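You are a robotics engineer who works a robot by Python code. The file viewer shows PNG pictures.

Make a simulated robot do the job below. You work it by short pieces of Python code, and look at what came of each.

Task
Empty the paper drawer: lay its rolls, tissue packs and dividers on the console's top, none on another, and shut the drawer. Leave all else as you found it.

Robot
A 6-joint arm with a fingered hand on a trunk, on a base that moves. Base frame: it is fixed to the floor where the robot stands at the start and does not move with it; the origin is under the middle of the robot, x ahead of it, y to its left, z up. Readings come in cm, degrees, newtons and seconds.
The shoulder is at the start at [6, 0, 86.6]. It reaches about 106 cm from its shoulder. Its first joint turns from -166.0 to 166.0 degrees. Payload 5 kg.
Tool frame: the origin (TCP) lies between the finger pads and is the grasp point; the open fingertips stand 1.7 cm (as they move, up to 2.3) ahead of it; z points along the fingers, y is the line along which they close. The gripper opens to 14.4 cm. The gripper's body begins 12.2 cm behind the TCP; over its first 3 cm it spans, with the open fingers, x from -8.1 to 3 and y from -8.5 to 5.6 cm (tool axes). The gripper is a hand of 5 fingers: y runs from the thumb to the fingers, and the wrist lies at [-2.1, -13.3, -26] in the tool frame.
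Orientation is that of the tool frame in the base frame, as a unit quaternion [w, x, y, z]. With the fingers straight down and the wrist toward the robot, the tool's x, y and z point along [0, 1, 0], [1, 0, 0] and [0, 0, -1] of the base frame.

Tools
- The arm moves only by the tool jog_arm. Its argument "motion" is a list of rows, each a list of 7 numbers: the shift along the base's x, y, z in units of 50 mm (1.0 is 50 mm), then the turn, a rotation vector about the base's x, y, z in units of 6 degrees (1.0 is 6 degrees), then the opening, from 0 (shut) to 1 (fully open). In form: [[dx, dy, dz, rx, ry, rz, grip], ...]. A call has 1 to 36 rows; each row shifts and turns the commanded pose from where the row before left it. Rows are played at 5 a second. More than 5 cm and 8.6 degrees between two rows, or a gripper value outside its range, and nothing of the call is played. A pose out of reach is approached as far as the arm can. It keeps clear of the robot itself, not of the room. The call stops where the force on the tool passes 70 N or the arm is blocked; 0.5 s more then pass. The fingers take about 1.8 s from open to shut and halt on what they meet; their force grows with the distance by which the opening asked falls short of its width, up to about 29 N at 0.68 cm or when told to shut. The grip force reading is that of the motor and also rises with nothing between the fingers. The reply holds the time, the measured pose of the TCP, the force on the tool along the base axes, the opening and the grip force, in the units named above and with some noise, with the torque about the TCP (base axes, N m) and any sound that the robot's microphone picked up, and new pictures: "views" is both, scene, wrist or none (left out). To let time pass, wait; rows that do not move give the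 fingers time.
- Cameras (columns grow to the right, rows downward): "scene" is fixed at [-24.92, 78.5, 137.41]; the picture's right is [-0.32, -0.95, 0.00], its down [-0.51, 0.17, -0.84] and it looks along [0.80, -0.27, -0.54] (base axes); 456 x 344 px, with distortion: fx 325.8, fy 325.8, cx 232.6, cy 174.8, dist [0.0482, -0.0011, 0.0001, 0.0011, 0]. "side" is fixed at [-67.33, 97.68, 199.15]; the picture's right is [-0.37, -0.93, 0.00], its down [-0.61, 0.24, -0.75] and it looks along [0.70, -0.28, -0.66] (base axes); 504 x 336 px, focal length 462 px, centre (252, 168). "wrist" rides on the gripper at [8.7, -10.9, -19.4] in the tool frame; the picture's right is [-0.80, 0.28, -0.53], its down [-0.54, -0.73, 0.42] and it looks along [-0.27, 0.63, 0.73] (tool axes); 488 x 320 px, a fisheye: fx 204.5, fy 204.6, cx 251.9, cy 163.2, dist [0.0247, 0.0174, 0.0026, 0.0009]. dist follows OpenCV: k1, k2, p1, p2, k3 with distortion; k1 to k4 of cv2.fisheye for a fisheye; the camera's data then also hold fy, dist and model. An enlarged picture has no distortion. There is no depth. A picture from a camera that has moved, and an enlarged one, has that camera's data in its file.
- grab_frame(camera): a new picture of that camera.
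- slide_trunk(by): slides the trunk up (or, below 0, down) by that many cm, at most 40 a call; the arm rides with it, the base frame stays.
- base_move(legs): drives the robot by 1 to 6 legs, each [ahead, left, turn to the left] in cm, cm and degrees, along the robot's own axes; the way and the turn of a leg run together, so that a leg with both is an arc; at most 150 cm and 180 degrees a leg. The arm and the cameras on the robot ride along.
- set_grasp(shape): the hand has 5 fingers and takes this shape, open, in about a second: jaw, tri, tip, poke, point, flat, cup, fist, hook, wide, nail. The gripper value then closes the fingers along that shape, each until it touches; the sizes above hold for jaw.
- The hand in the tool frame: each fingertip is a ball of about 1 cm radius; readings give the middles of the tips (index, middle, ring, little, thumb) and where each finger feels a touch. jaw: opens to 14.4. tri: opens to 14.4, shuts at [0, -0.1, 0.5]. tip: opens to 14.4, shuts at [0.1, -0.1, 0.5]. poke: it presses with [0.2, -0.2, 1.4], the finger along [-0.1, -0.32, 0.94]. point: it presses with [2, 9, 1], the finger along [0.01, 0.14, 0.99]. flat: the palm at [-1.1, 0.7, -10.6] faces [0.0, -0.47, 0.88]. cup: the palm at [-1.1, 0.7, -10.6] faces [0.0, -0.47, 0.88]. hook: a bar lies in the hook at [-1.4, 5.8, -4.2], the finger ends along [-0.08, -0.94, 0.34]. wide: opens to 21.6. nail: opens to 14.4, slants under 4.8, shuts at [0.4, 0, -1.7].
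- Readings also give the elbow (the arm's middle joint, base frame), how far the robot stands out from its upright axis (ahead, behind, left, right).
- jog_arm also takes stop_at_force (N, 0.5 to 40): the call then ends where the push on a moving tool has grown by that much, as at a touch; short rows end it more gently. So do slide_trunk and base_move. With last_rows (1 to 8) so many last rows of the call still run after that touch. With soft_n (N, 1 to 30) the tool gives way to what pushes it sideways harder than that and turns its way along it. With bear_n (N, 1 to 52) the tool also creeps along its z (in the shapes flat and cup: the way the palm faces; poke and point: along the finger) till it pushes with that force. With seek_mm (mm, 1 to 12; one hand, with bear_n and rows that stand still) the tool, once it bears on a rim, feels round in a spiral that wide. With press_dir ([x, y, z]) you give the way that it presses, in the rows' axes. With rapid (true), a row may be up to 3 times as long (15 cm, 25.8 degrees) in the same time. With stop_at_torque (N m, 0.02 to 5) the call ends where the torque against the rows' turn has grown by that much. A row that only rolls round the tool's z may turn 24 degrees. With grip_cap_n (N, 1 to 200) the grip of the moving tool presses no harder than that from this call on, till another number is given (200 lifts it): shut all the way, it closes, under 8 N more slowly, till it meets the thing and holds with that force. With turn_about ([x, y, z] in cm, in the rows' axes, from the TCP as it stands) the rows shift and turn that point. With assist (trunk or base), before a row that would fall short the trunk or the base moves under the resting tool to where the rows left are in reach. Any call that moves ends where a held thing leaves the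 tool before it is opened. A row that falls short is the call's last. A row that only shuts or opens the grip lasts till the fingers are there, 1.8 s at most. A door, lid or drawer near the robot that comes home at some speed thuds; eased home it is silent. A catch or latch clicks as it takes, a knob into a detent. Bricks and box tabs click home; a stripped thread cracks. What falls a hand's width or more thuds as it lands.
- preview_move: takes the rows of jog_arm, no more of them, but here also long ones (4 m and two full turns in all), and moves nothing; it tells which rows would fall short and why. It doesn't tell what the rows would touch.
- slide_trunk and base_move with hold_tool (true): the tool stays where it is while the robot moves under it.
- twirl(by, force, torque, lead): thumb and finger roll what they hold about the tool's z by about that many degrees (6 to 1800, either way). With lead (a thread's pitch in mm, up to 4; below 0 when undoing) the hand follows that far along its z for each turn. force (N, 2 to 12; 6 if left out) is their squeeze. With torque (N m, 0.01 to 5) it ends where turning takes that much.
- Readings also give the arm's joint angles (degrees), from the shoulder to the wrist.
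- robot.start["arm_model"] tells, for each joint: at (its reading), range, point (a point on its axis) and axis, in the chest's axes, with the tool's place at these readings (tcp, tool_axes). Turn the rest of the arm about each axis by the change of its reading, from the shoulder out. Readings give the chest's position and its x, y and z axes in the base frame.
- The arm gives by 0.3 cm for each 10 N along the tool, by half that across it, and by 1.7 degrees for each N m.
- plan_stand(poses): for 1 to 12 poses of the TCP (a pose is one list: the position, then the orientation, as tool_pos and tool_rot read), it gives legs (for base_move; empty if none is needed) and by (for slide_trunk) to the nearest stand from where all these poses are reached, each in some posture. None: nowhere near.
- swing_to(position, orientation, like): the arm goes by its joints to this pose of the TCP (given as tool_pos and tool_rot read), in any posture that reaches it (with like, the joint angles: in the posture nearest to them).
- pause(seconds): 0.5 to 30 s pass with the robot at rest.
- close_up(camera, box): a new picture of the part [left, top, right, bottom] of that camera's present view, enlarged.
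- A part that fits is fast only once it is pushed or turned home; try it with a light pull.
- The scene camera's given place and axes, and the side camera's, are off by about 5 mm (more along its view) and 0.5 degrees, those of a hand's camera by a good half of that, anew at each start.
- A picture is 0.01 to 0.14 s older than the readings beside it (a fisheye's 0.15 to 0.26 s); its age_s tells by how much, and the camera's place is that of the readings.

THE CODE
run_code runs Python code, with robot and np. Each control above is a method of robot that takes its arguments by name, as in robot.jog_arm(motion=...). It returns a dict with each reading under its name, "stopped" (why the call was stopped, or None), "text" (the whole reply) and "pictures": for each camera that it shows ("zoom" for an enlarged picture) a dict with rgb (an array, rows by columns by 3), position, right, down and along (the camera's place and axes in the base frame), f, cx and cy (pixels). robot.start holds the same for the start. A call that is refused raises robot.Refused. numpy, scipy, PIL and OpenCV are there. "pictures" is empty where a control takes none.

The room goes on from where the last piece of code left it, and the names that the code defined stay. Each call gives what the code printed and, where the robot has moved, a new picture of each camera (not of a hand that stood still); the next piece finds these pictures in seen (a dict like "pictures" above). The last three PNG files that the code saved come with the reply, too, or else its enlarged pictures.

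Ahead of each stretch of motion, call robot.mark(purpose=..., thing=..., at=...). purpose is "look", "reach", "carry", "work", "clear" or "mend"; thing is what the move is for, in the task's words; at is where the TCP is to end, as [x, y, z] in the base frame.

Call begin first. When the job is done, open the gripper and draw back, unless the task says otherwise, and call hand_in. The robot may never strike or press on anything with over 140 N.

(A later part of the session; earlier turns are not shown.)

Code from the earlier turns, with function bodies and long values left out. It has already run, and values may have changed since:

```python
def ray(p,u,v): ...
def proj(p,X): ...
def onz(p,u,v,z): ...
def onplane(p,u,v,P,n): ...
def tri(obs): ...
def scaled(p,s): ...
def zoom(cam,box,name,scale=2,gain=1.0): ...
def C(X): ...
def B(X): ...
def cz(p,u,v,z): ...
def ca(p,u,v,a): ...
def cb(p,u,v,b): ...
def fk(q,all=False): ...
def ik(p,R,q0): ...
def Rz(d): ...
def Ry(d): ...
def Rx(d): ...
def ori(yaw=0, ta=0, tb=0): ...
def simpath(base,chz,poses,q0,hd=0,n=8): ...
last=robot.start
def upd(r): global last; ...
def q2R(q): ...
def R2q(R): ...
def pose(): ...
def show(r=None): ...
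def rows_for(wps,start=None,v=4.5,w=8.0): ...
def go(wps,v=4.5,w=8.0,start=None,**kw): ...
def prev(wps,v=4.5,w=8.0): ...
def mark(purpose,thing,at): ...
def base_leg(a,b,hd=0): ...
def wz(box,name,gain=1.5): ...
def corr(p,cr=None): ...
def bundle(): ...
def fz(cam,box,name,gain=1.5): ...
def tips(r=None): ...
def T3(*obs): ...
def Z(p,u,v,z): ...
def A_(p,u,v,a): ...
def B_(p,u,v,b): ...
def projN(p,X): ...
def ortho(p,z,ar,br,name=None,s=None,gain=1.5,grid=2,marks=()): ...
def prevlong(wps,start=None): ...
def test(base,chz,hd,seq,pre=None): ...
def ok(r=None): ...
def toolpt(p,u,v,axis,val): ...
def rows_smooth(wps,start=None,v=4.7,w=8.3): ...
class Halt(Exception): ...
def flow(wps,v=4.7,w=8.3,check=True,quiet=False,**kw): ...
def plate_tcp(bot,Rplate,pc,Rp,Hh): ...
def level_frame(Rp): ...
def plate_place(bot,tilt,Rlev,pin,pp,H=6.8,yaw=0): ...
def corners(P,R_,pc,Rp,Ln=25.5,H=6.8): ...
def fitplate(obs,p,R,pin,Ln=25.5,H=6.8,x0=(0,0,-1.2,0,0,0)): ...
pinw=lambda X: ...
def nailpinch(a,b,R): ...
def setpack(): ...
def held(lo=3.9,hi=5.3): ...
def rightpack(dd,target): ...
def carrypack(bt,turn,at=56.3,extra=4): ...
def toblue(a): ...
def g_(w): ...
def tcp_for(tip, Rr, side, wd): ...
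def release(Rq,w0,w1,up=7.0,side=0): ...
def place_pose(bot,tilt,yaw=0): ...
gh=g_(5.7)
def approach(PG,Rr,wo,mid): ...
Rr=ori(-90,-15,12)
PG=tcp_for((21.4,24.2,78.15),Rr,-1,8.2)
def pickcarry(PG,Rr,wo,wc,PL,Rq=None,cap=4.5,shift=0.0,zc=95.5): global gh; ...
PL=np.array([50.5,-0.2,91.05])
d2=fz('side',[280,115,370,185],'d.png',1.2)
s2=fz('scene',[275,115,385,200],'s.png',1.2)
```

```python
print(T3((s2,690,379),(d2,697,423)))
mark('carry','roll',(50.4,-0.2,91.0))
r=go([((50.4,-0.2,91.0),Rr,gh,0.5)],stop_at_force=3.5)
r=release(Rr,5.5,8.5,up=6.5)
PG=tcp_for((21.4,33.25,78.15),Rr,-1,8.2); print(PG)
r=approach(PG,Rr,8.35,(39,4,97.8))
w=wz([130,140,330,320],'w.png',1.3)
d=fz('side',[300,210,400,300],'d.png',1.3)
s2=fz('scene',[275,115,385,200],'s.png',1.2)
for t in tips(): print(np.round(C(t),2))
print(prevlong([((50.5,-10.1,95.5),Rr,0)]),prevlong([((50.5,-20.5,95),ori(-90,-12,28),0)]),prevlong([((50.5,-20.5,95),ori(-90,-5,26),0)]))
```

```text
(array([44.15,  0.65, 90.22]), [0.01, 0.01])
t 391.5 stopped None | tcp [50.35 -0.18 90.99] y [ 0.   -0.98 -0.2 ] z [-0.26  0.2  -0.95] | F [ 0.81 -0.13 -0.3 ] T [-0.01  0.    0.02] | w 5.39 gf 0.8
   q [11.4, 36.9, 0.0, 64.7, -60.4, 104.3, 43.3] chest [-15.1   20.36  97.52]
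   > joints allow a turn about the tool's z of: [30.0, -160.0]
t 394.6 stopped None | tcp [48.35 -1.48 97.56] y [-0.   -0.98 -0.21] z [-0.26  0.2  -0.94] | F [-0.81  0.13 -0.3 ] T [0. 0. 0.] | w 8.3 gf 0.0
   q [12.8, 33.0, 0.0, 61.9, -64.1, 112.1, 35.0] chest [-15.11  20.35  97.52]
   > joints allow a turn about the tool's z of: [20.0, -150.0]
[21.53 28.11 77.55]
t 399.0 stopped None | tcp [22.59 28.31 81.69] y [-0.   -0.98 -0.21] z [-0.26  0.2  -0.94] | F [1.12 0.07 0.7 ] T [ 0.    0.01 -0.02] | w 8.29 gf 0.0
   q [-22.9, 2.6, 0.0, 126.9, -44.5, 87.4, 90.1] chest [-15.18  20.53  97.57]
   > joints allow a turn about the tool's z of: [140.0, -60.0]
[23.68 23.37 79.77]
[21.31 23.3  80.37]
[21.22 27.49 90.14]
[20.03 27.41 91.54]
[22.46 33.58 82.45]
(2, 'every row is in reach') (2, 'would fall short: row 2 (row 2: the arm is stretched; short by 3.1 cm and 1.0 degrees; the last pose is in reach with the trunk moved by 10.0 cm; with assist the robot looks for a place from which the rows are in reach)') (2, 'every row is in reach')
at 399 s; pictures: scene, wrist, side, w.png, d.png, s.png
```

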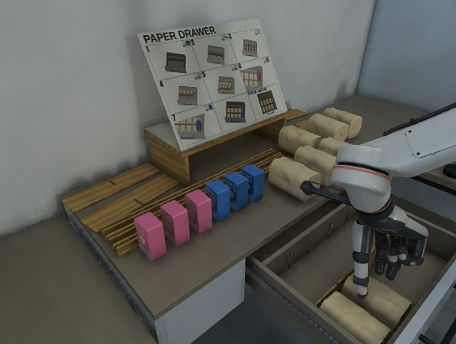

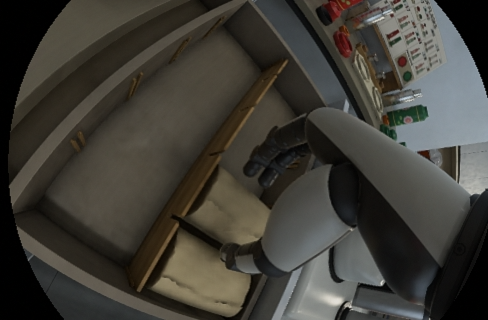

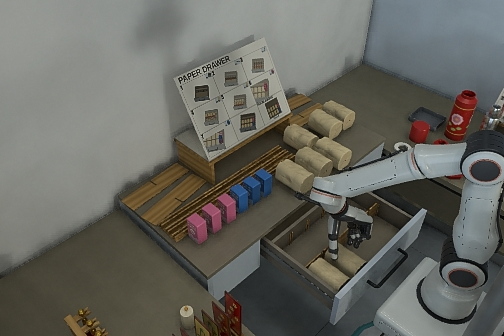

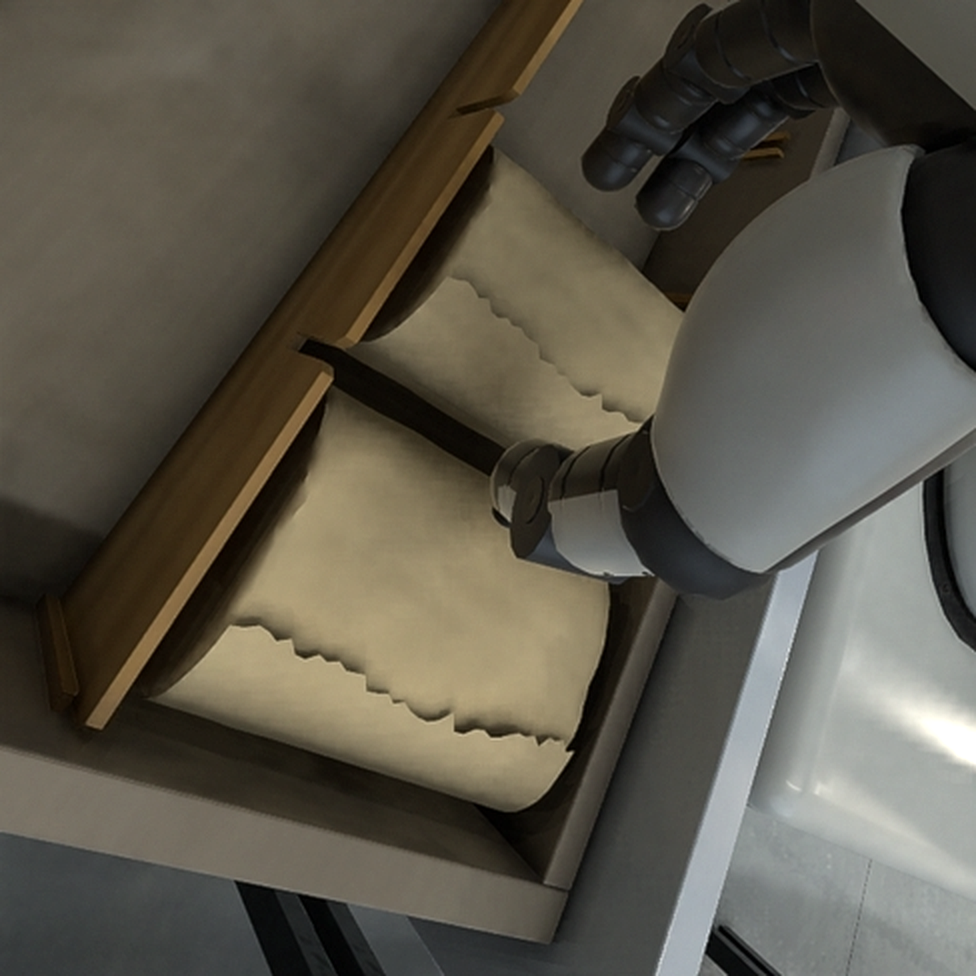

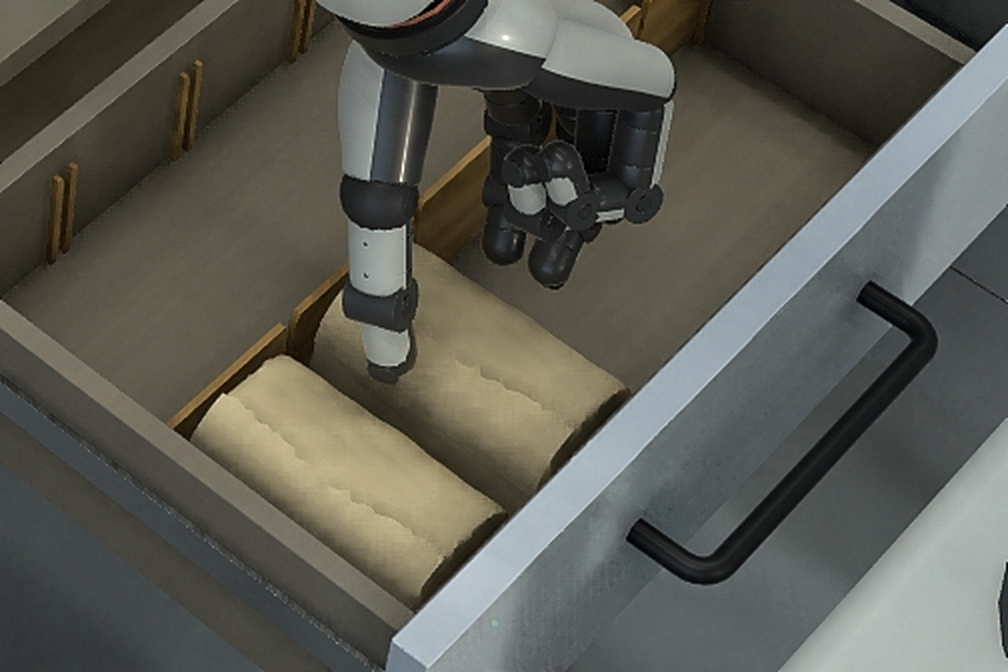

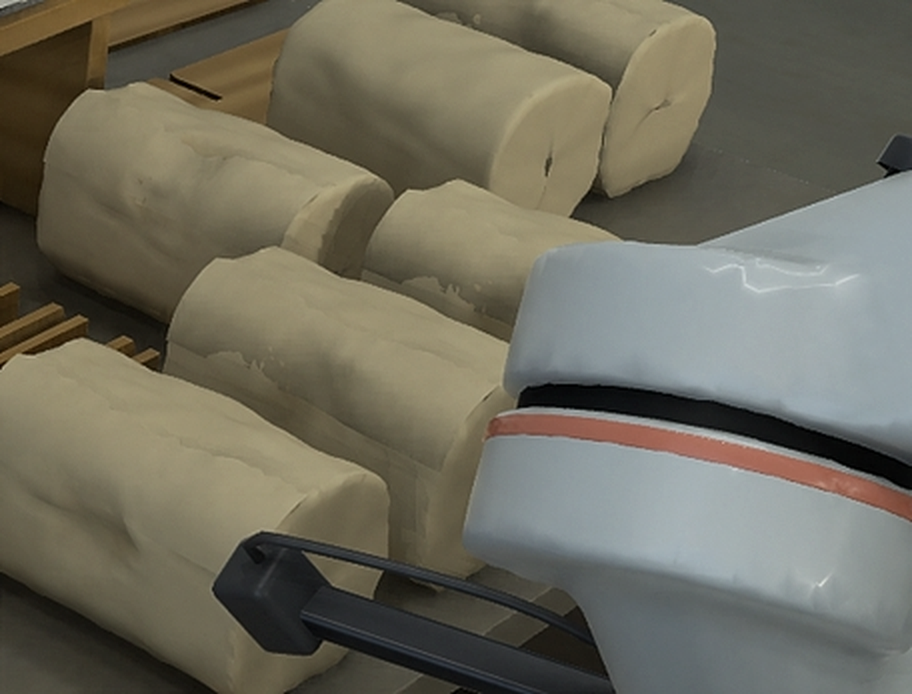

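```python
PL=np.array([50.75,-9.9,91.05])
pickcarry(PG,Rr,8.35,5.2,PL,zc=95.0)
w=wz([130,140,330,320],'w.png',1.3)
d2=fz('side',[295,105,385,175],'d.png',1.2)
s2=fz('scene',[295,105,405,190],'s.png',1.2)
```

```text
t 401.2 stopped None | tcp [21.39 28.17 77.72] y [-0.   -0.98 -0.21] z [-0.26  0.2  -0.95] | F [ 1.04 -0.88  2.6 ] T [ 0.15  0.01 -0.05] | w 8.31 gf 0.1
   q [-23.6, 5.4, 0.0, 130.7, -42.3, 79.8, 96.0] chest [-15.18  20.53  97.58]
   > joints allow a turn about the tool's z of: [140.0, -40.0]
t 402.2 stopped None | tcp [21.76 28.15 77.42] y [-0.   -0.98 -0.21] z [-0.26  0.2  -0.95] | F [-1.31 -0.53  0.6 ] T [-0.02  0.01  0.  ] | w 6.16 gf 4.4
   q [-23.5, 5.9, 0.0, 130.4, -42.3, 79.4, 96.1] chest [-15.19  20.53  97.57]
   > mean force: [0.49, -0.62, 1.79]
   > joints allow a turn about the tool's z of: [140.0, -40.0]
['fingertips: [[1.19, 3.93, 0.66], [-1.15, 3.87, 0.65], [-3.57, -1.02, -7.98], [-5.14, -1.1, -8.89], [-0.02, -4.41, 0.34]]']
t 408.4 stopped None | tcp [50.51 -9.8  92.29] y [ 0.   -0.98 -0.21] z [-0.25  0.2  -0.95] | F [-0.3 -0.2 -0.5] T [-0.03  0.01 -0.03] | w 5.4 gf 5.0
   q [19.3, 42.5, 0.0, 53.9, -61.6, 105.6, 33.4] chest [-15.23  20.46  97.58]
   > joints allow a turn about the tool's z of: [20.0, -130.0]
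at 408 s; pictures: scene, wrist, side, w.png, d.png, s.png
```

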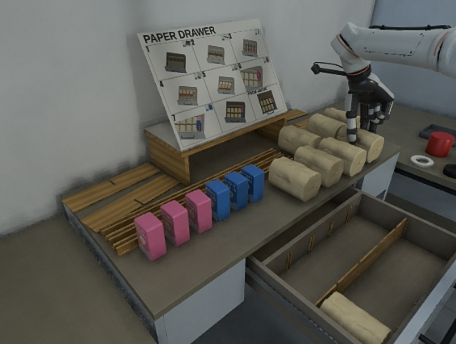

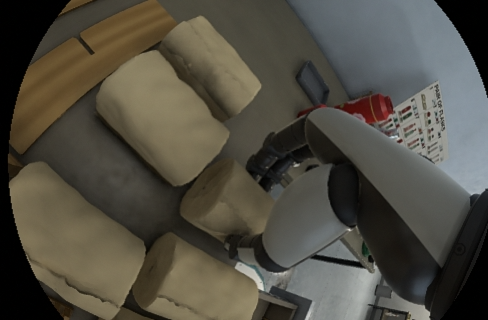

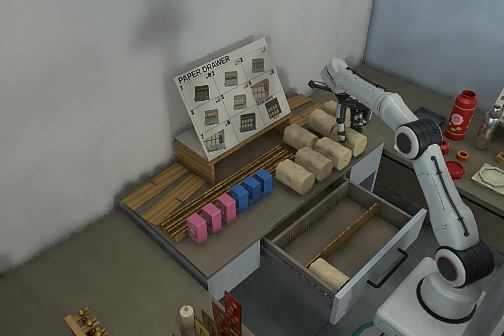

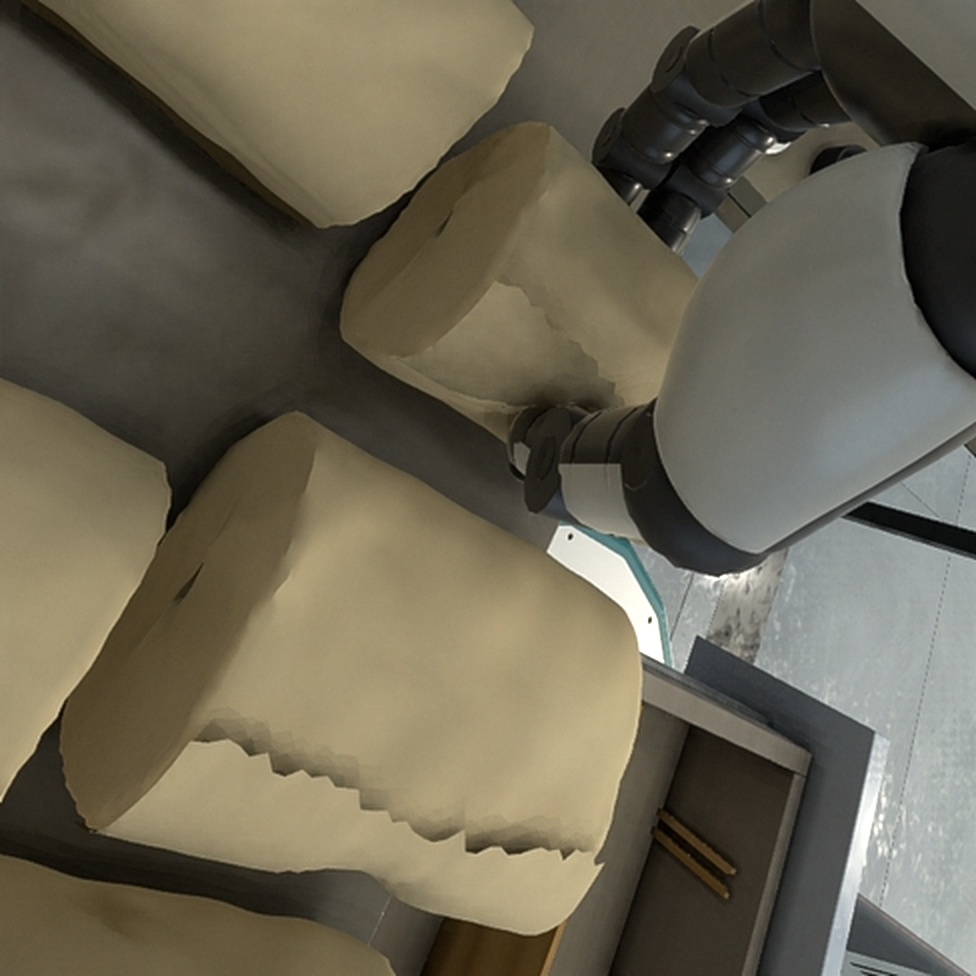

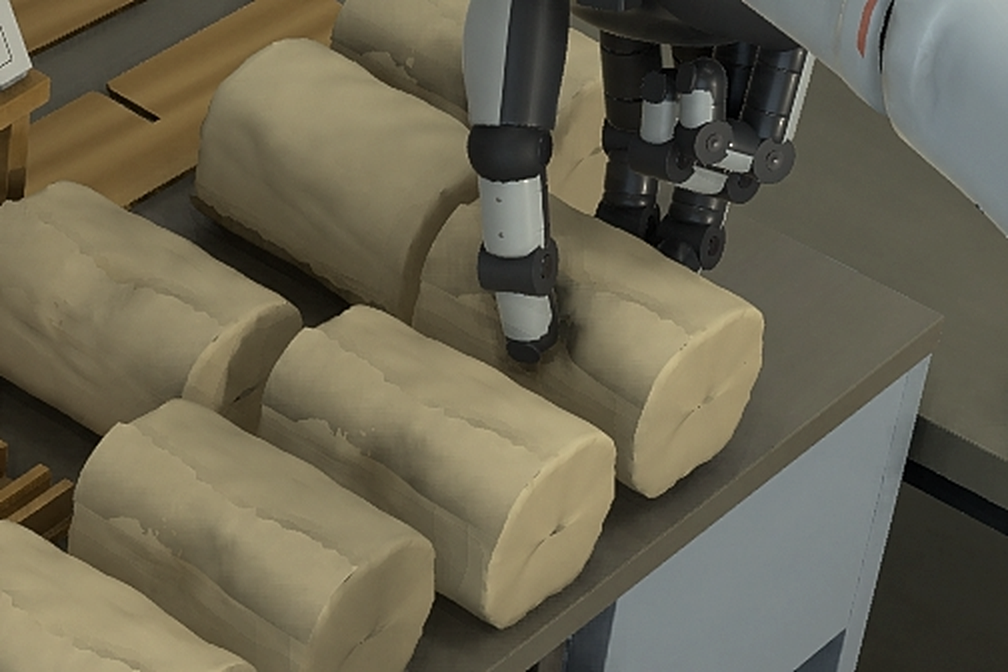

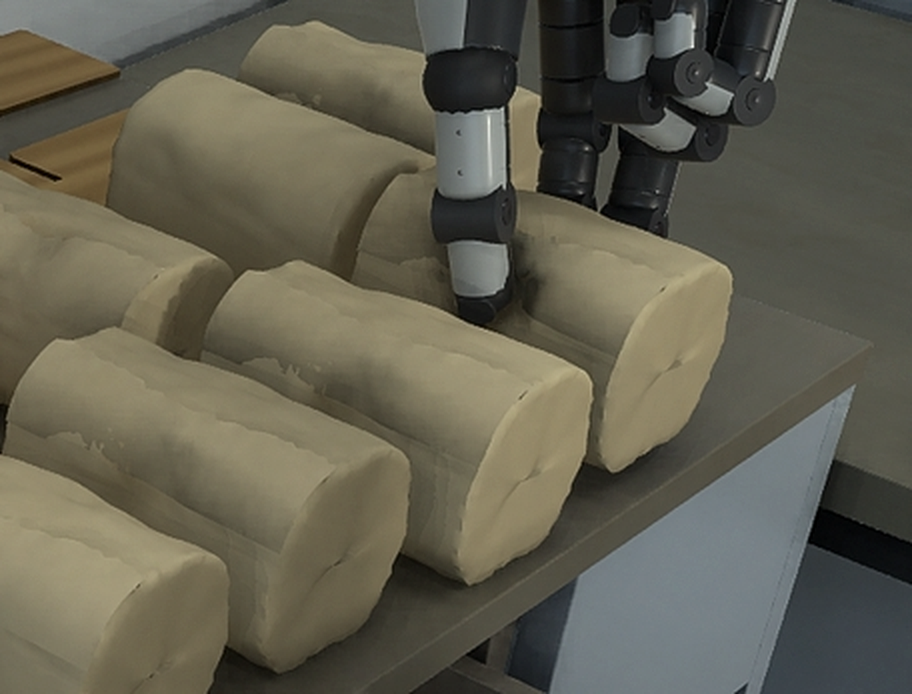

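```python
print(T3((s2,672,364),(d2,703,400)))
mark('carry','roll',(50.7,-9.9,91.0))
r=go([((50.7,-9.9,91.0),Rr,gh,0.5)],stop_at_force=3.5)
r=release(Rr,5.5,8.5,up=6.5)
Rr=ori(-90,-14,30)
PG=tcp_for((21.55,40.25,79.1),Rr,-1,7.8); print(PG)
mark('reach','roll',PG)
r=flow([((38,-3,98),ori(-90,-14,17),g_(8.2)),(PG+np.array([4,-3,14]),Rr,g_(7.95)),(PG+np.array([1.0,-0.2,4.0]),Rr,g_(7.95),3)])
w=wz([130,140,330,320],'w.png',1.3)
d=fz('side',[290,220,390,310],'d.png',1.3)
s2=fz('scene',[295,105,405,190],'s.png',1.2)
for t in tips(): print(np.round(C(t),2))
print(prevlong([((50.6,-20.3,93.5),ori(-90,-7,26),0)]),prevlong([((48.5,-22.5,97.5),ori(-90,-7,26),0)]))
```

```text
(array([44.1 , -8.97, 90.63]), [0.01, 0.01])
t 409.4 stopped None | tcp [50.71 -9.92 91.1 ] y [-0.   -0.98 -0.21] z [-0.26  0.2  -0.94] | F [-0.25 -0.33  2.4 ] T [-0.01  0.01  0.03] | w 5.41 gf 4.7
   q [19.4, 43.3, 0.0, 54.4, -60.9, 104.1, 34.6] chest [-15.24  20.47  97.59]
   > joints allow a turn about the tool's z of: [20.0, -130.0]
t 412.5 stopped None | tcp [ 48.81 -10.83  97.4 ] y [ 0.   -0.98 -0.21] z [-0.26  0.2  -0.95] | F [-0.41  0.07  1.  ] T [0.02 0.   0.04] | w 8.41 gf 0.2
   q [20.6, 39.6, 0.0, 51.6, -64.3, 111.1, 27.0] chest [-15.23  20.46  97.58]
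   > joints allow a turn about the tool's z of: [20.0, -120.0]
[21.67 35.72 77.05]
t 417.2 stopped None | tcp [22.61 35.51 81.03] y [-0.   -0.86 -0.5 ] z [-0.25  0.49 -0.84] | F [0.01 1.3  0.5 ] T [0.01 0.01 0.01] | w 7.96 gf 0.0
   q [-20.4, 0.9, 0.0, 128.3, -24.7, 75.9, 82.9] chest [-15.25  20.45  97.67]
   > joints allow a turn about the tool's z of: [160.0, -50.0]
[23.63 31.67 77.8 ]
[21.27 31.29 78.26]
[21.09 32.07 88.88]
[19.82 31.67 90.03]
[22.55 40.15 83.27]
(3, 'every row is in reach') (3, 'would fall short: row 3 (row 3: the arm is stretched; short by 1.4 cm and 0.0 degrees; the last pose is in reach with the trunk moved by 5.0 cm; with assist the robot looks for a place from which the rows are in reach)')
at 417 s; pictures: scene, wrist, side, w.png, d.png, s.png
```

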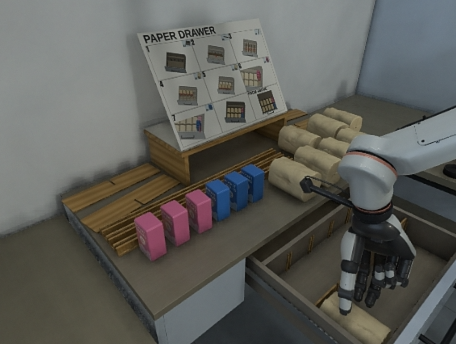

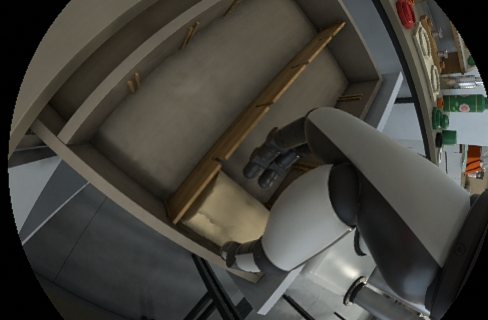

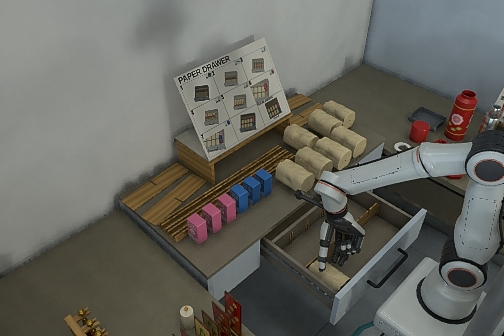

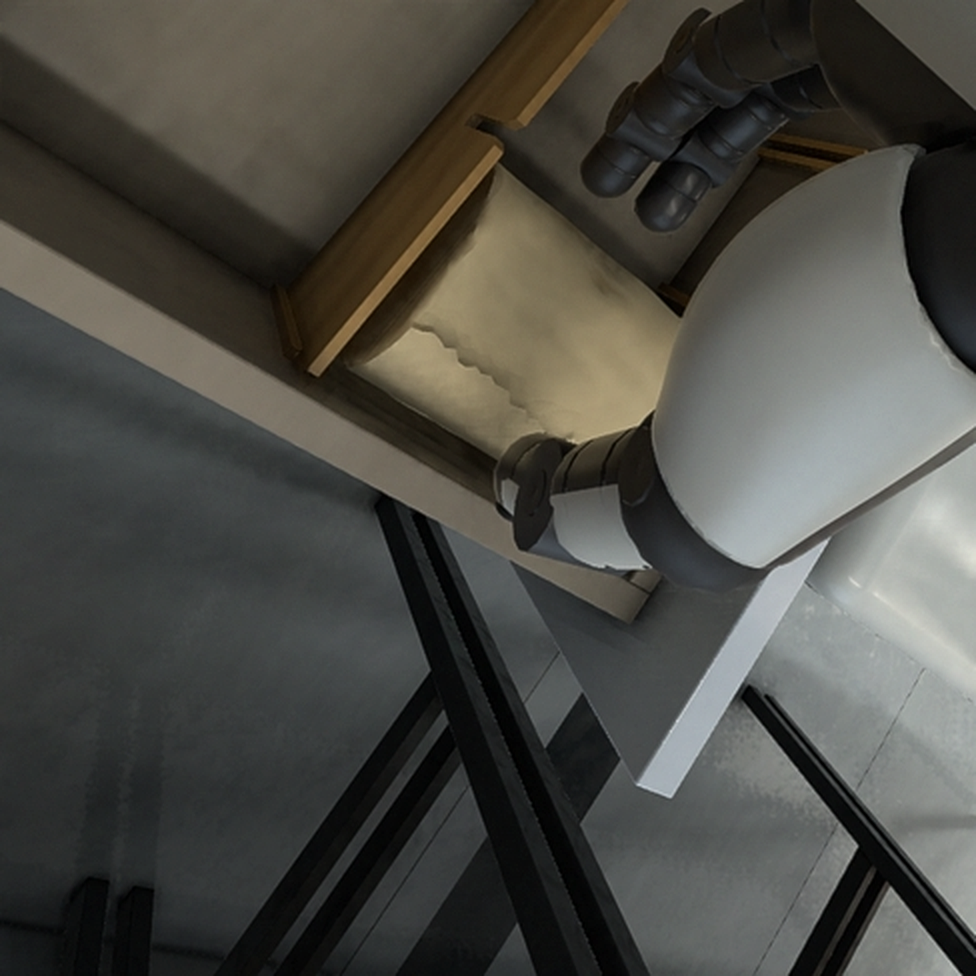

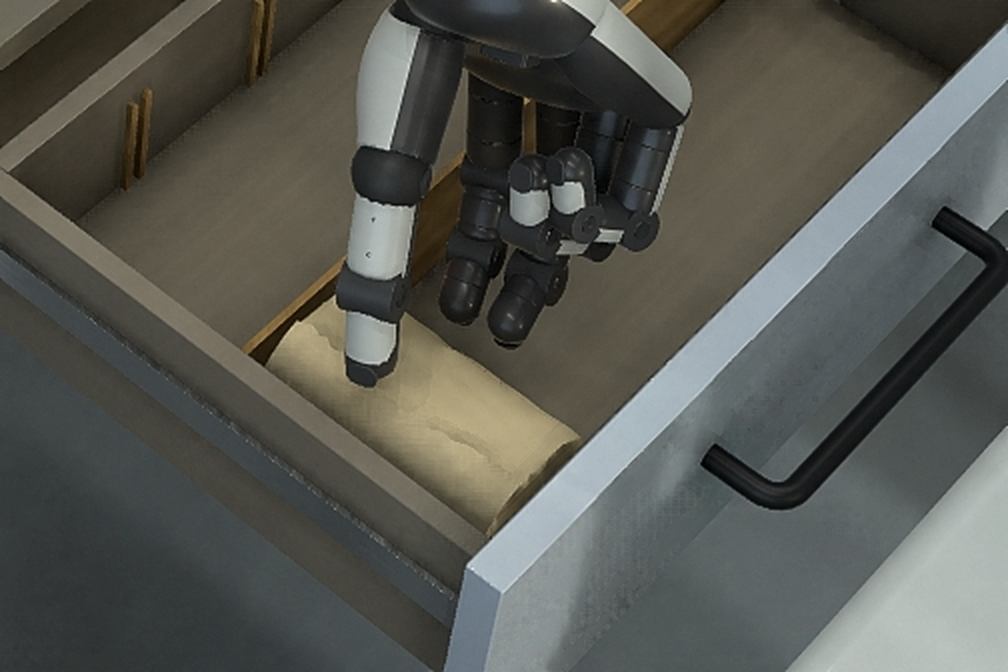

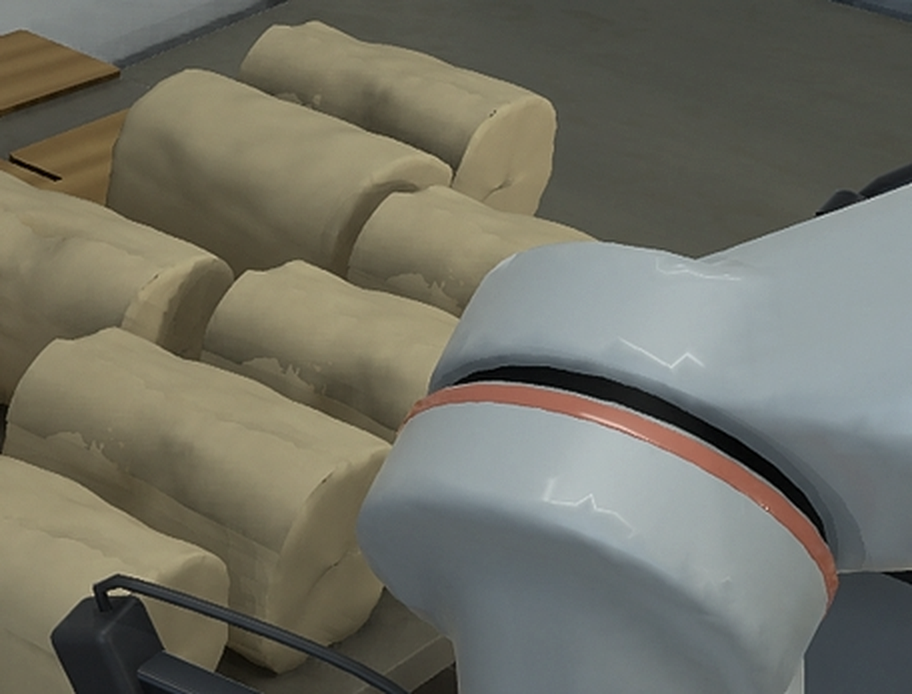

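```python
print(Z(w,305,390,80.4),Z(w,480,495,80.4))
Rq=ori(-90,-7,27)
PL=np.array([50.5,-20.0,91.6])
pickcarry(PG,Rr,7.95,4.7,PL,Rq=Rq,cap=5,shift=0.6,zc=94.8)
w=wz([130,140,330,320],'w.png',1.3)
d2=fz('side',[310,100,400,170],'d.png',1.2)
s2=fz('scene',[310,100,420,185],'s.png',1.2)
```

```text
[28.01 41.88 80.4 ] [21.66 41.95 80.4 ]
t 419.4 stopped None | tcp [21.75 35.75 77.22] y [ 0.   -0.86 -0.51] z [-0.24  0.49 -0.84] | F [0.87 0.5  4.2 ] T [ 0.13  0.02 -0.03] | w 8.17 gf 0.1
   q [-21.3, 3.5, 0.0, 132.0, -21.9, 67.5, 86.9] chest [-15.25  20.45  97.68]
   > joints allow a turn about the tool's z of: [160.0, -40.0]
t 421.0 stopped None | tcp [21.63 36.14 77.34] y [-0.   -0.87 -0.5 ] z [-0.24  0.48 -0.84] | F [1.54 0.54 3.2 ] T [ 0.12  0.03 -0.07] | w 5.73 gf 5.1
   q [-22.4, 3.6, 0.0, 131.6, -22.4, 68.3, 88.5] chest [-15.25  20.45  97.67]
   > mean force: [0.23, 1.32, 2.58]
   > joints allow a turn about the tool's z of: [160.0, -40.0]
['fingertips: [[1.29, 3.41, 0.45], [-1.08, 3.34, 0.51], [-3.54, -0.93, -8.64], [-5.18, -0.96, -9.49], [-0.01, -4.62, 0.36]]']
t 427.2 stopped None | tcp [ 50.57 -20.2   92.4 ] y [ 0.   -0.89 -0.45] z [-0.12  0.45 -0.89] | F [-1.51 -1.75  1.4 ] T [ 0.05  0.03 -0.01] | w 4.35 gf 0.8
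   q [33.5, 64.2, 0.0, 13.4, -56.2, 125.6, 6.0] chest [-15.07  20.32  97.4 ]
   > joints allow a turn about the tool's z of: [0.0, -90.0]
at 428 s; pictures: scene, wrist, side, w.png, d.png, s.png
```

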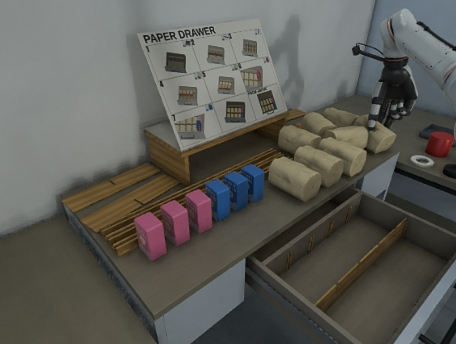

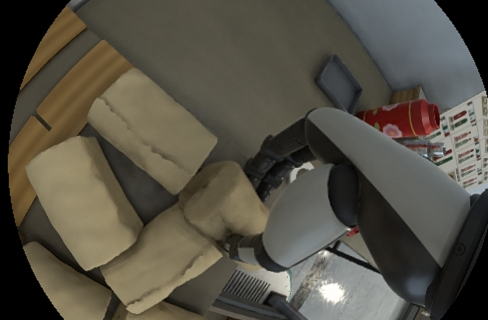

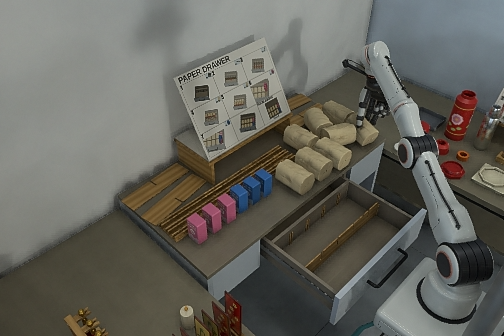

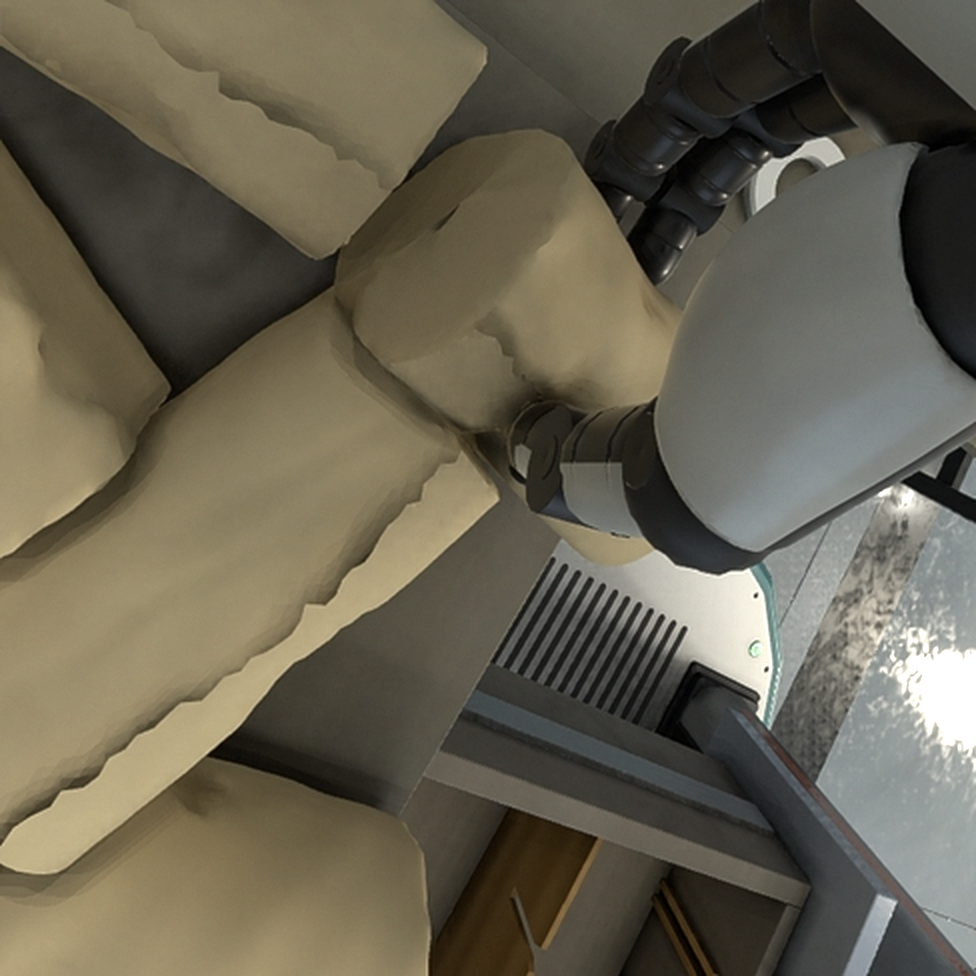

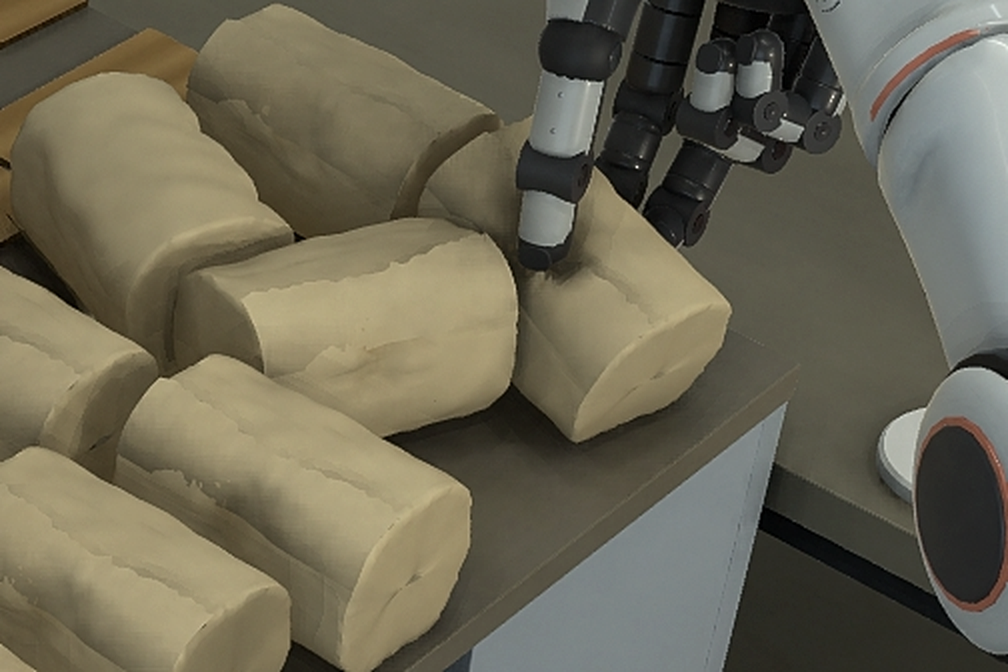

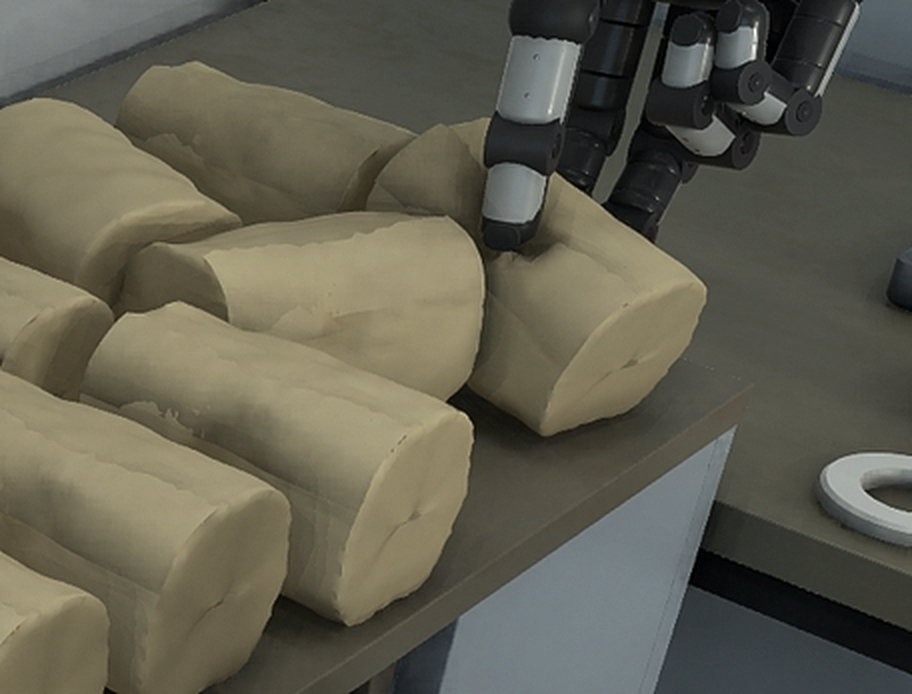

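```python
w=wz([10,30,300,320],'w.png',1.3)
d2=fz('side',[280,85,390,170],'d.png',1.2)
s2=fz('scene',[275,95,405,195],'s.png',1.2)
o=ortho(w,90.0,(40,82),(-30,10),'o.png',grid=2)
```

```text
at 428 s; pictures: d.png, s.png, o.png
```

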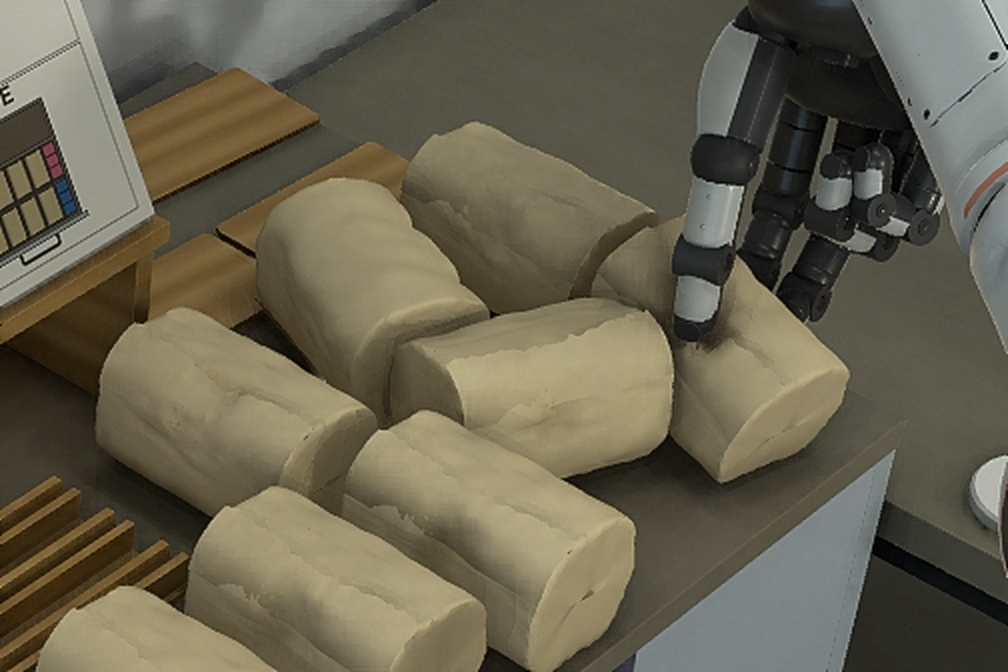

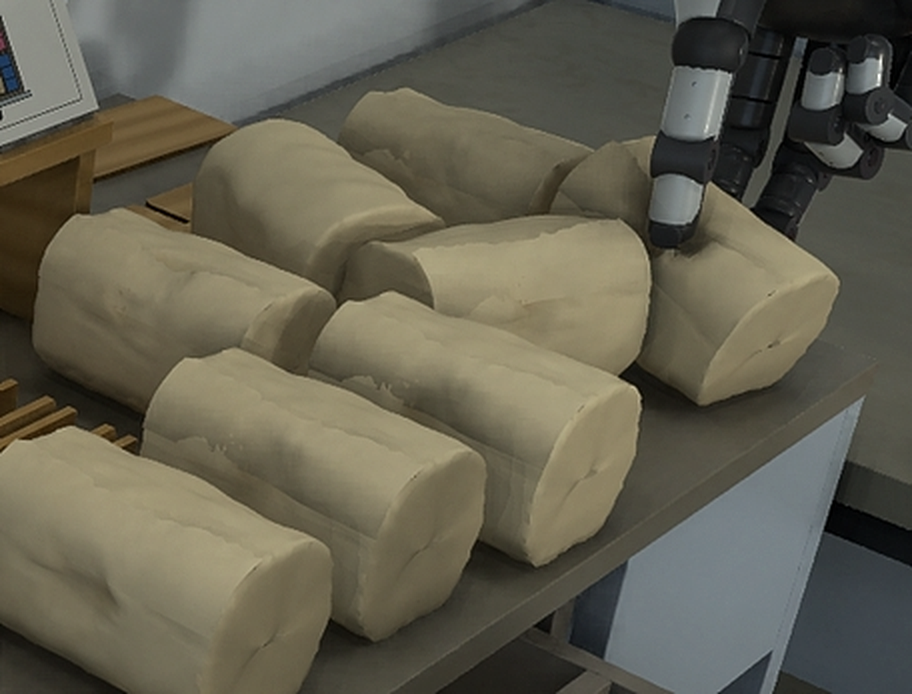

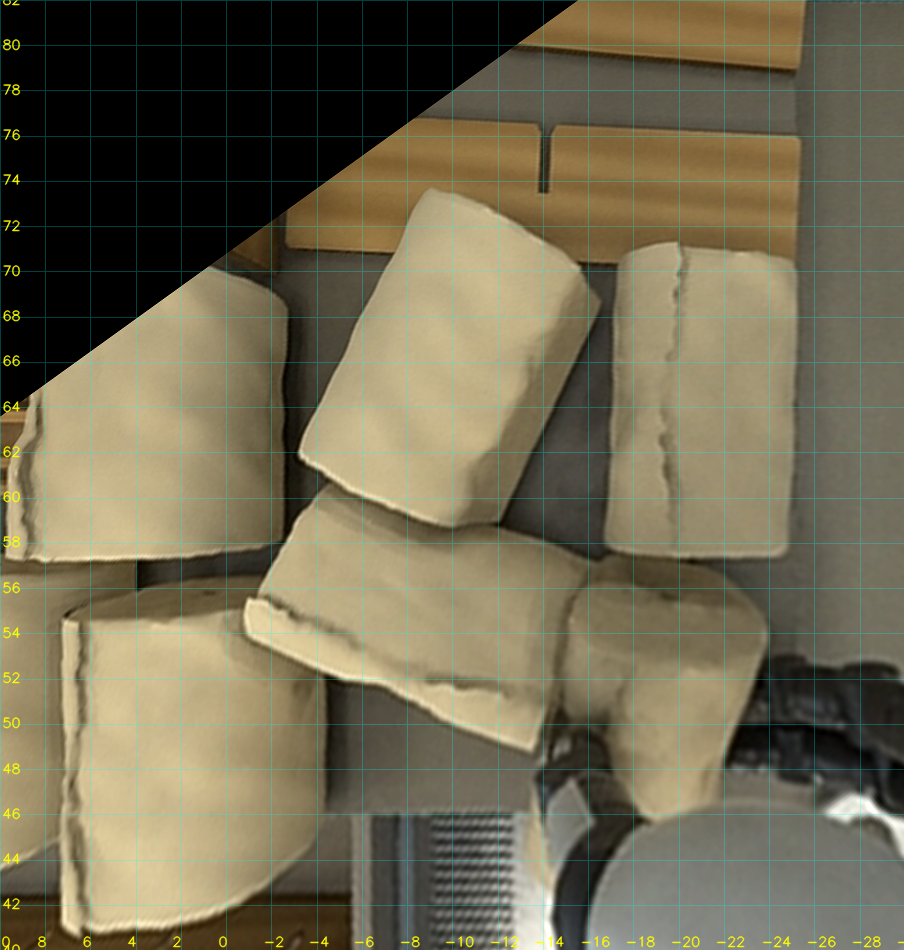

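```python
print('7 left top',T3((d2,452,366),(s2,415,257)))
print('7 right top',T3((d2,645,312),(s2,620,220)))
print('7 left far top',T3((d2,402,345),(s2,366,241)))
print('8 front centre',T3((d2,790,420),(s2,772,345)))
print('8 front low',T3((d2,723,483),(s2,702,405)))
print('8 front right',T3((d2,849,372),(s2,838,280)))
print('8 back top',T3((d2,650,228),(s2,614,141)))
print('1 front right',T3((d2,490,313),(s2,444,222)))
print('6 front centre',T3((d2,587,594),(s2,592,470)))
w=wz([10,30,300,320],'w.png',1.3)
w3=wz([0,90,130,220],'w3.png',1.8)
d3=fz('side',[300,98,340,130],'d.png',1.5)
print(last['force'],last['grasp_force'])
```

```text
7 left top (array([56.81, -5.05, 93.23]), [0.06, 0.06])
7 right top (array([ 52.4 , -14.78,  93.68]), [0.05, 0.05])
7 left far top (array([59.29, -4.51, 93.4 ]), [0.1, 0.1])
8 front centre (array([ 45.8 , -19.17,  88.19]), [0.06, 0.06])
8 front low (array([ 46.51, -14.92,  86.2 ]), [0.02, 0.02])
8 front right (array([ 43.86, -20.03,  91.87]), [0.12, 0.12])
8 back top (array([ 54.99, -18.1 ,  95.85]), [0.07, 0.07])
1 front right (array([ 58.67, -10.47,  92.69]), [0.12, 0.12])
6 front centre (array([43.86,  0.75, 89.94]), [0.01, 0.01])
[-0.7, -2.2, 1.4] 0.8
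at 428 s; pictures: w.png, w3.png, d.png
```

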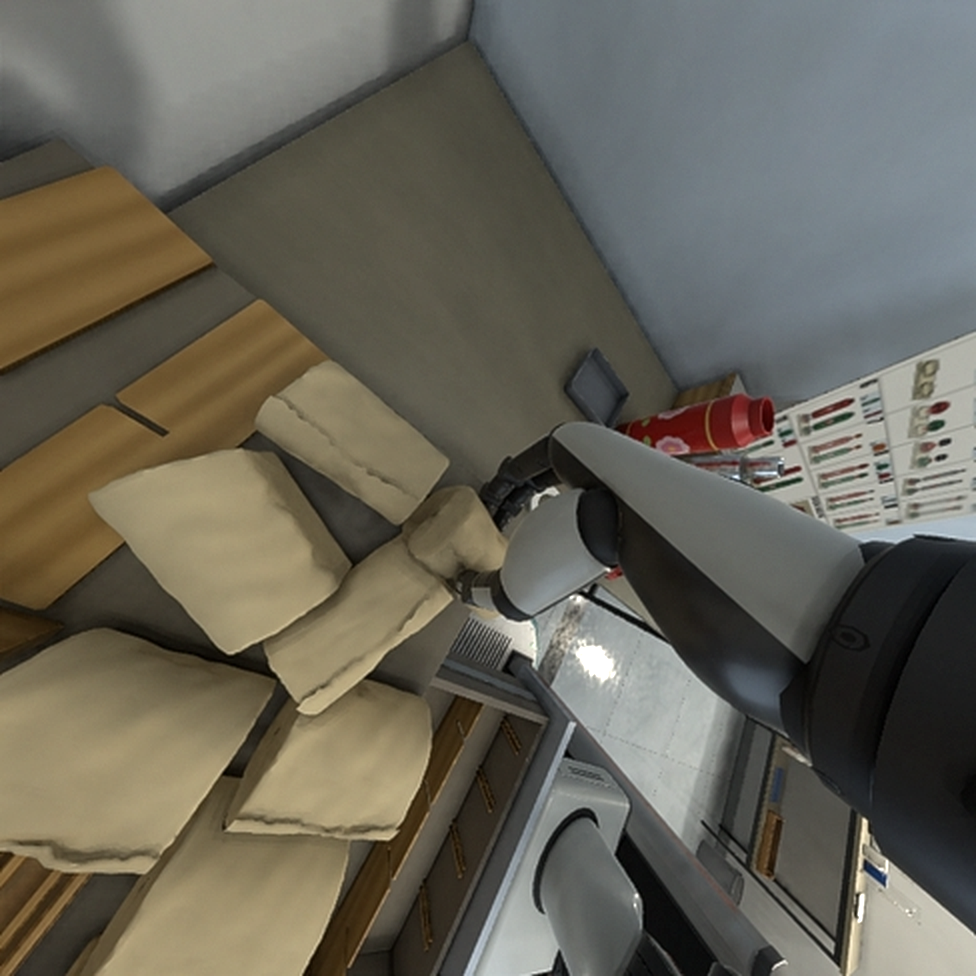

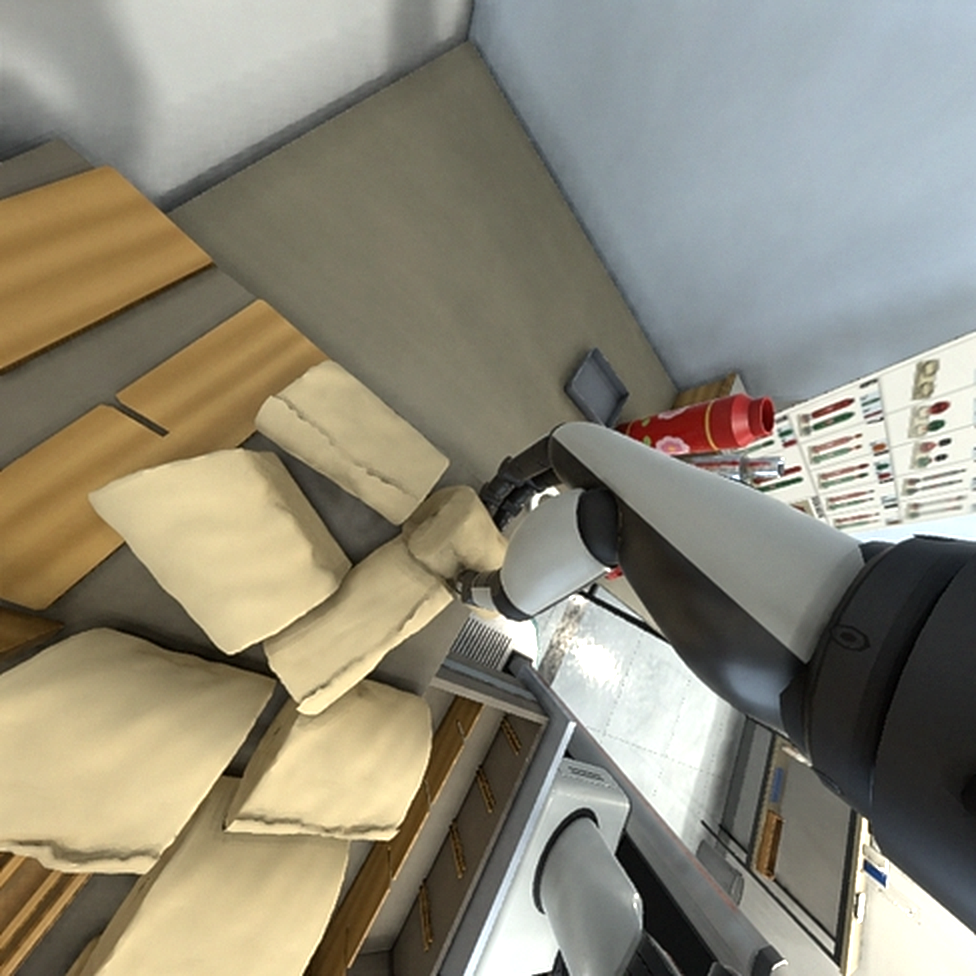

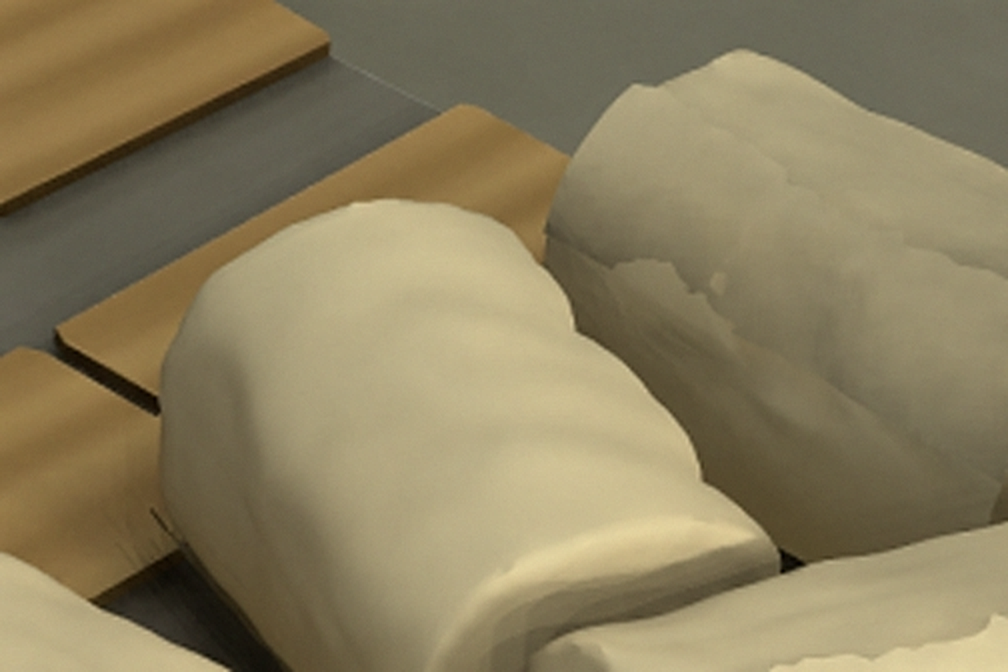

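```python
d4=fz('side',[345,105,385,145],'d.png',1.4)
s4=fz('scene',[352,110,402,160],'s.png',1.4)
w=wz([150,160,290,300],'w.png',1.5)
c8,_=T3((d2,790,420),(s2,772,345)); m8,_=T3((d2,806,375),(s2,771,293))
c6,_=T3((d2,587,594),(s2,592,470)); m6,_=T3((d2,571,551),(s2,582,407))
print(m8-c8,m6-c6)
p,R=pose(); print(p)
for t in tips(): print(np.round(C(t),2))
```

```text
[ 1.09 -2.03  1.42] [0.19 1.76 3.52]
[ 50.57 -20.2   92.4 ]
[ 51.82 -22.49  90.32]
[ 49.22 -22.53  90.85]
[ 47.9  -23.11 100.34]
[ 46.56 -23.46 101.32]
[ 50.57 -16.32  93.76]
at 428 s; pictures: d.png, s.png, w.png
```

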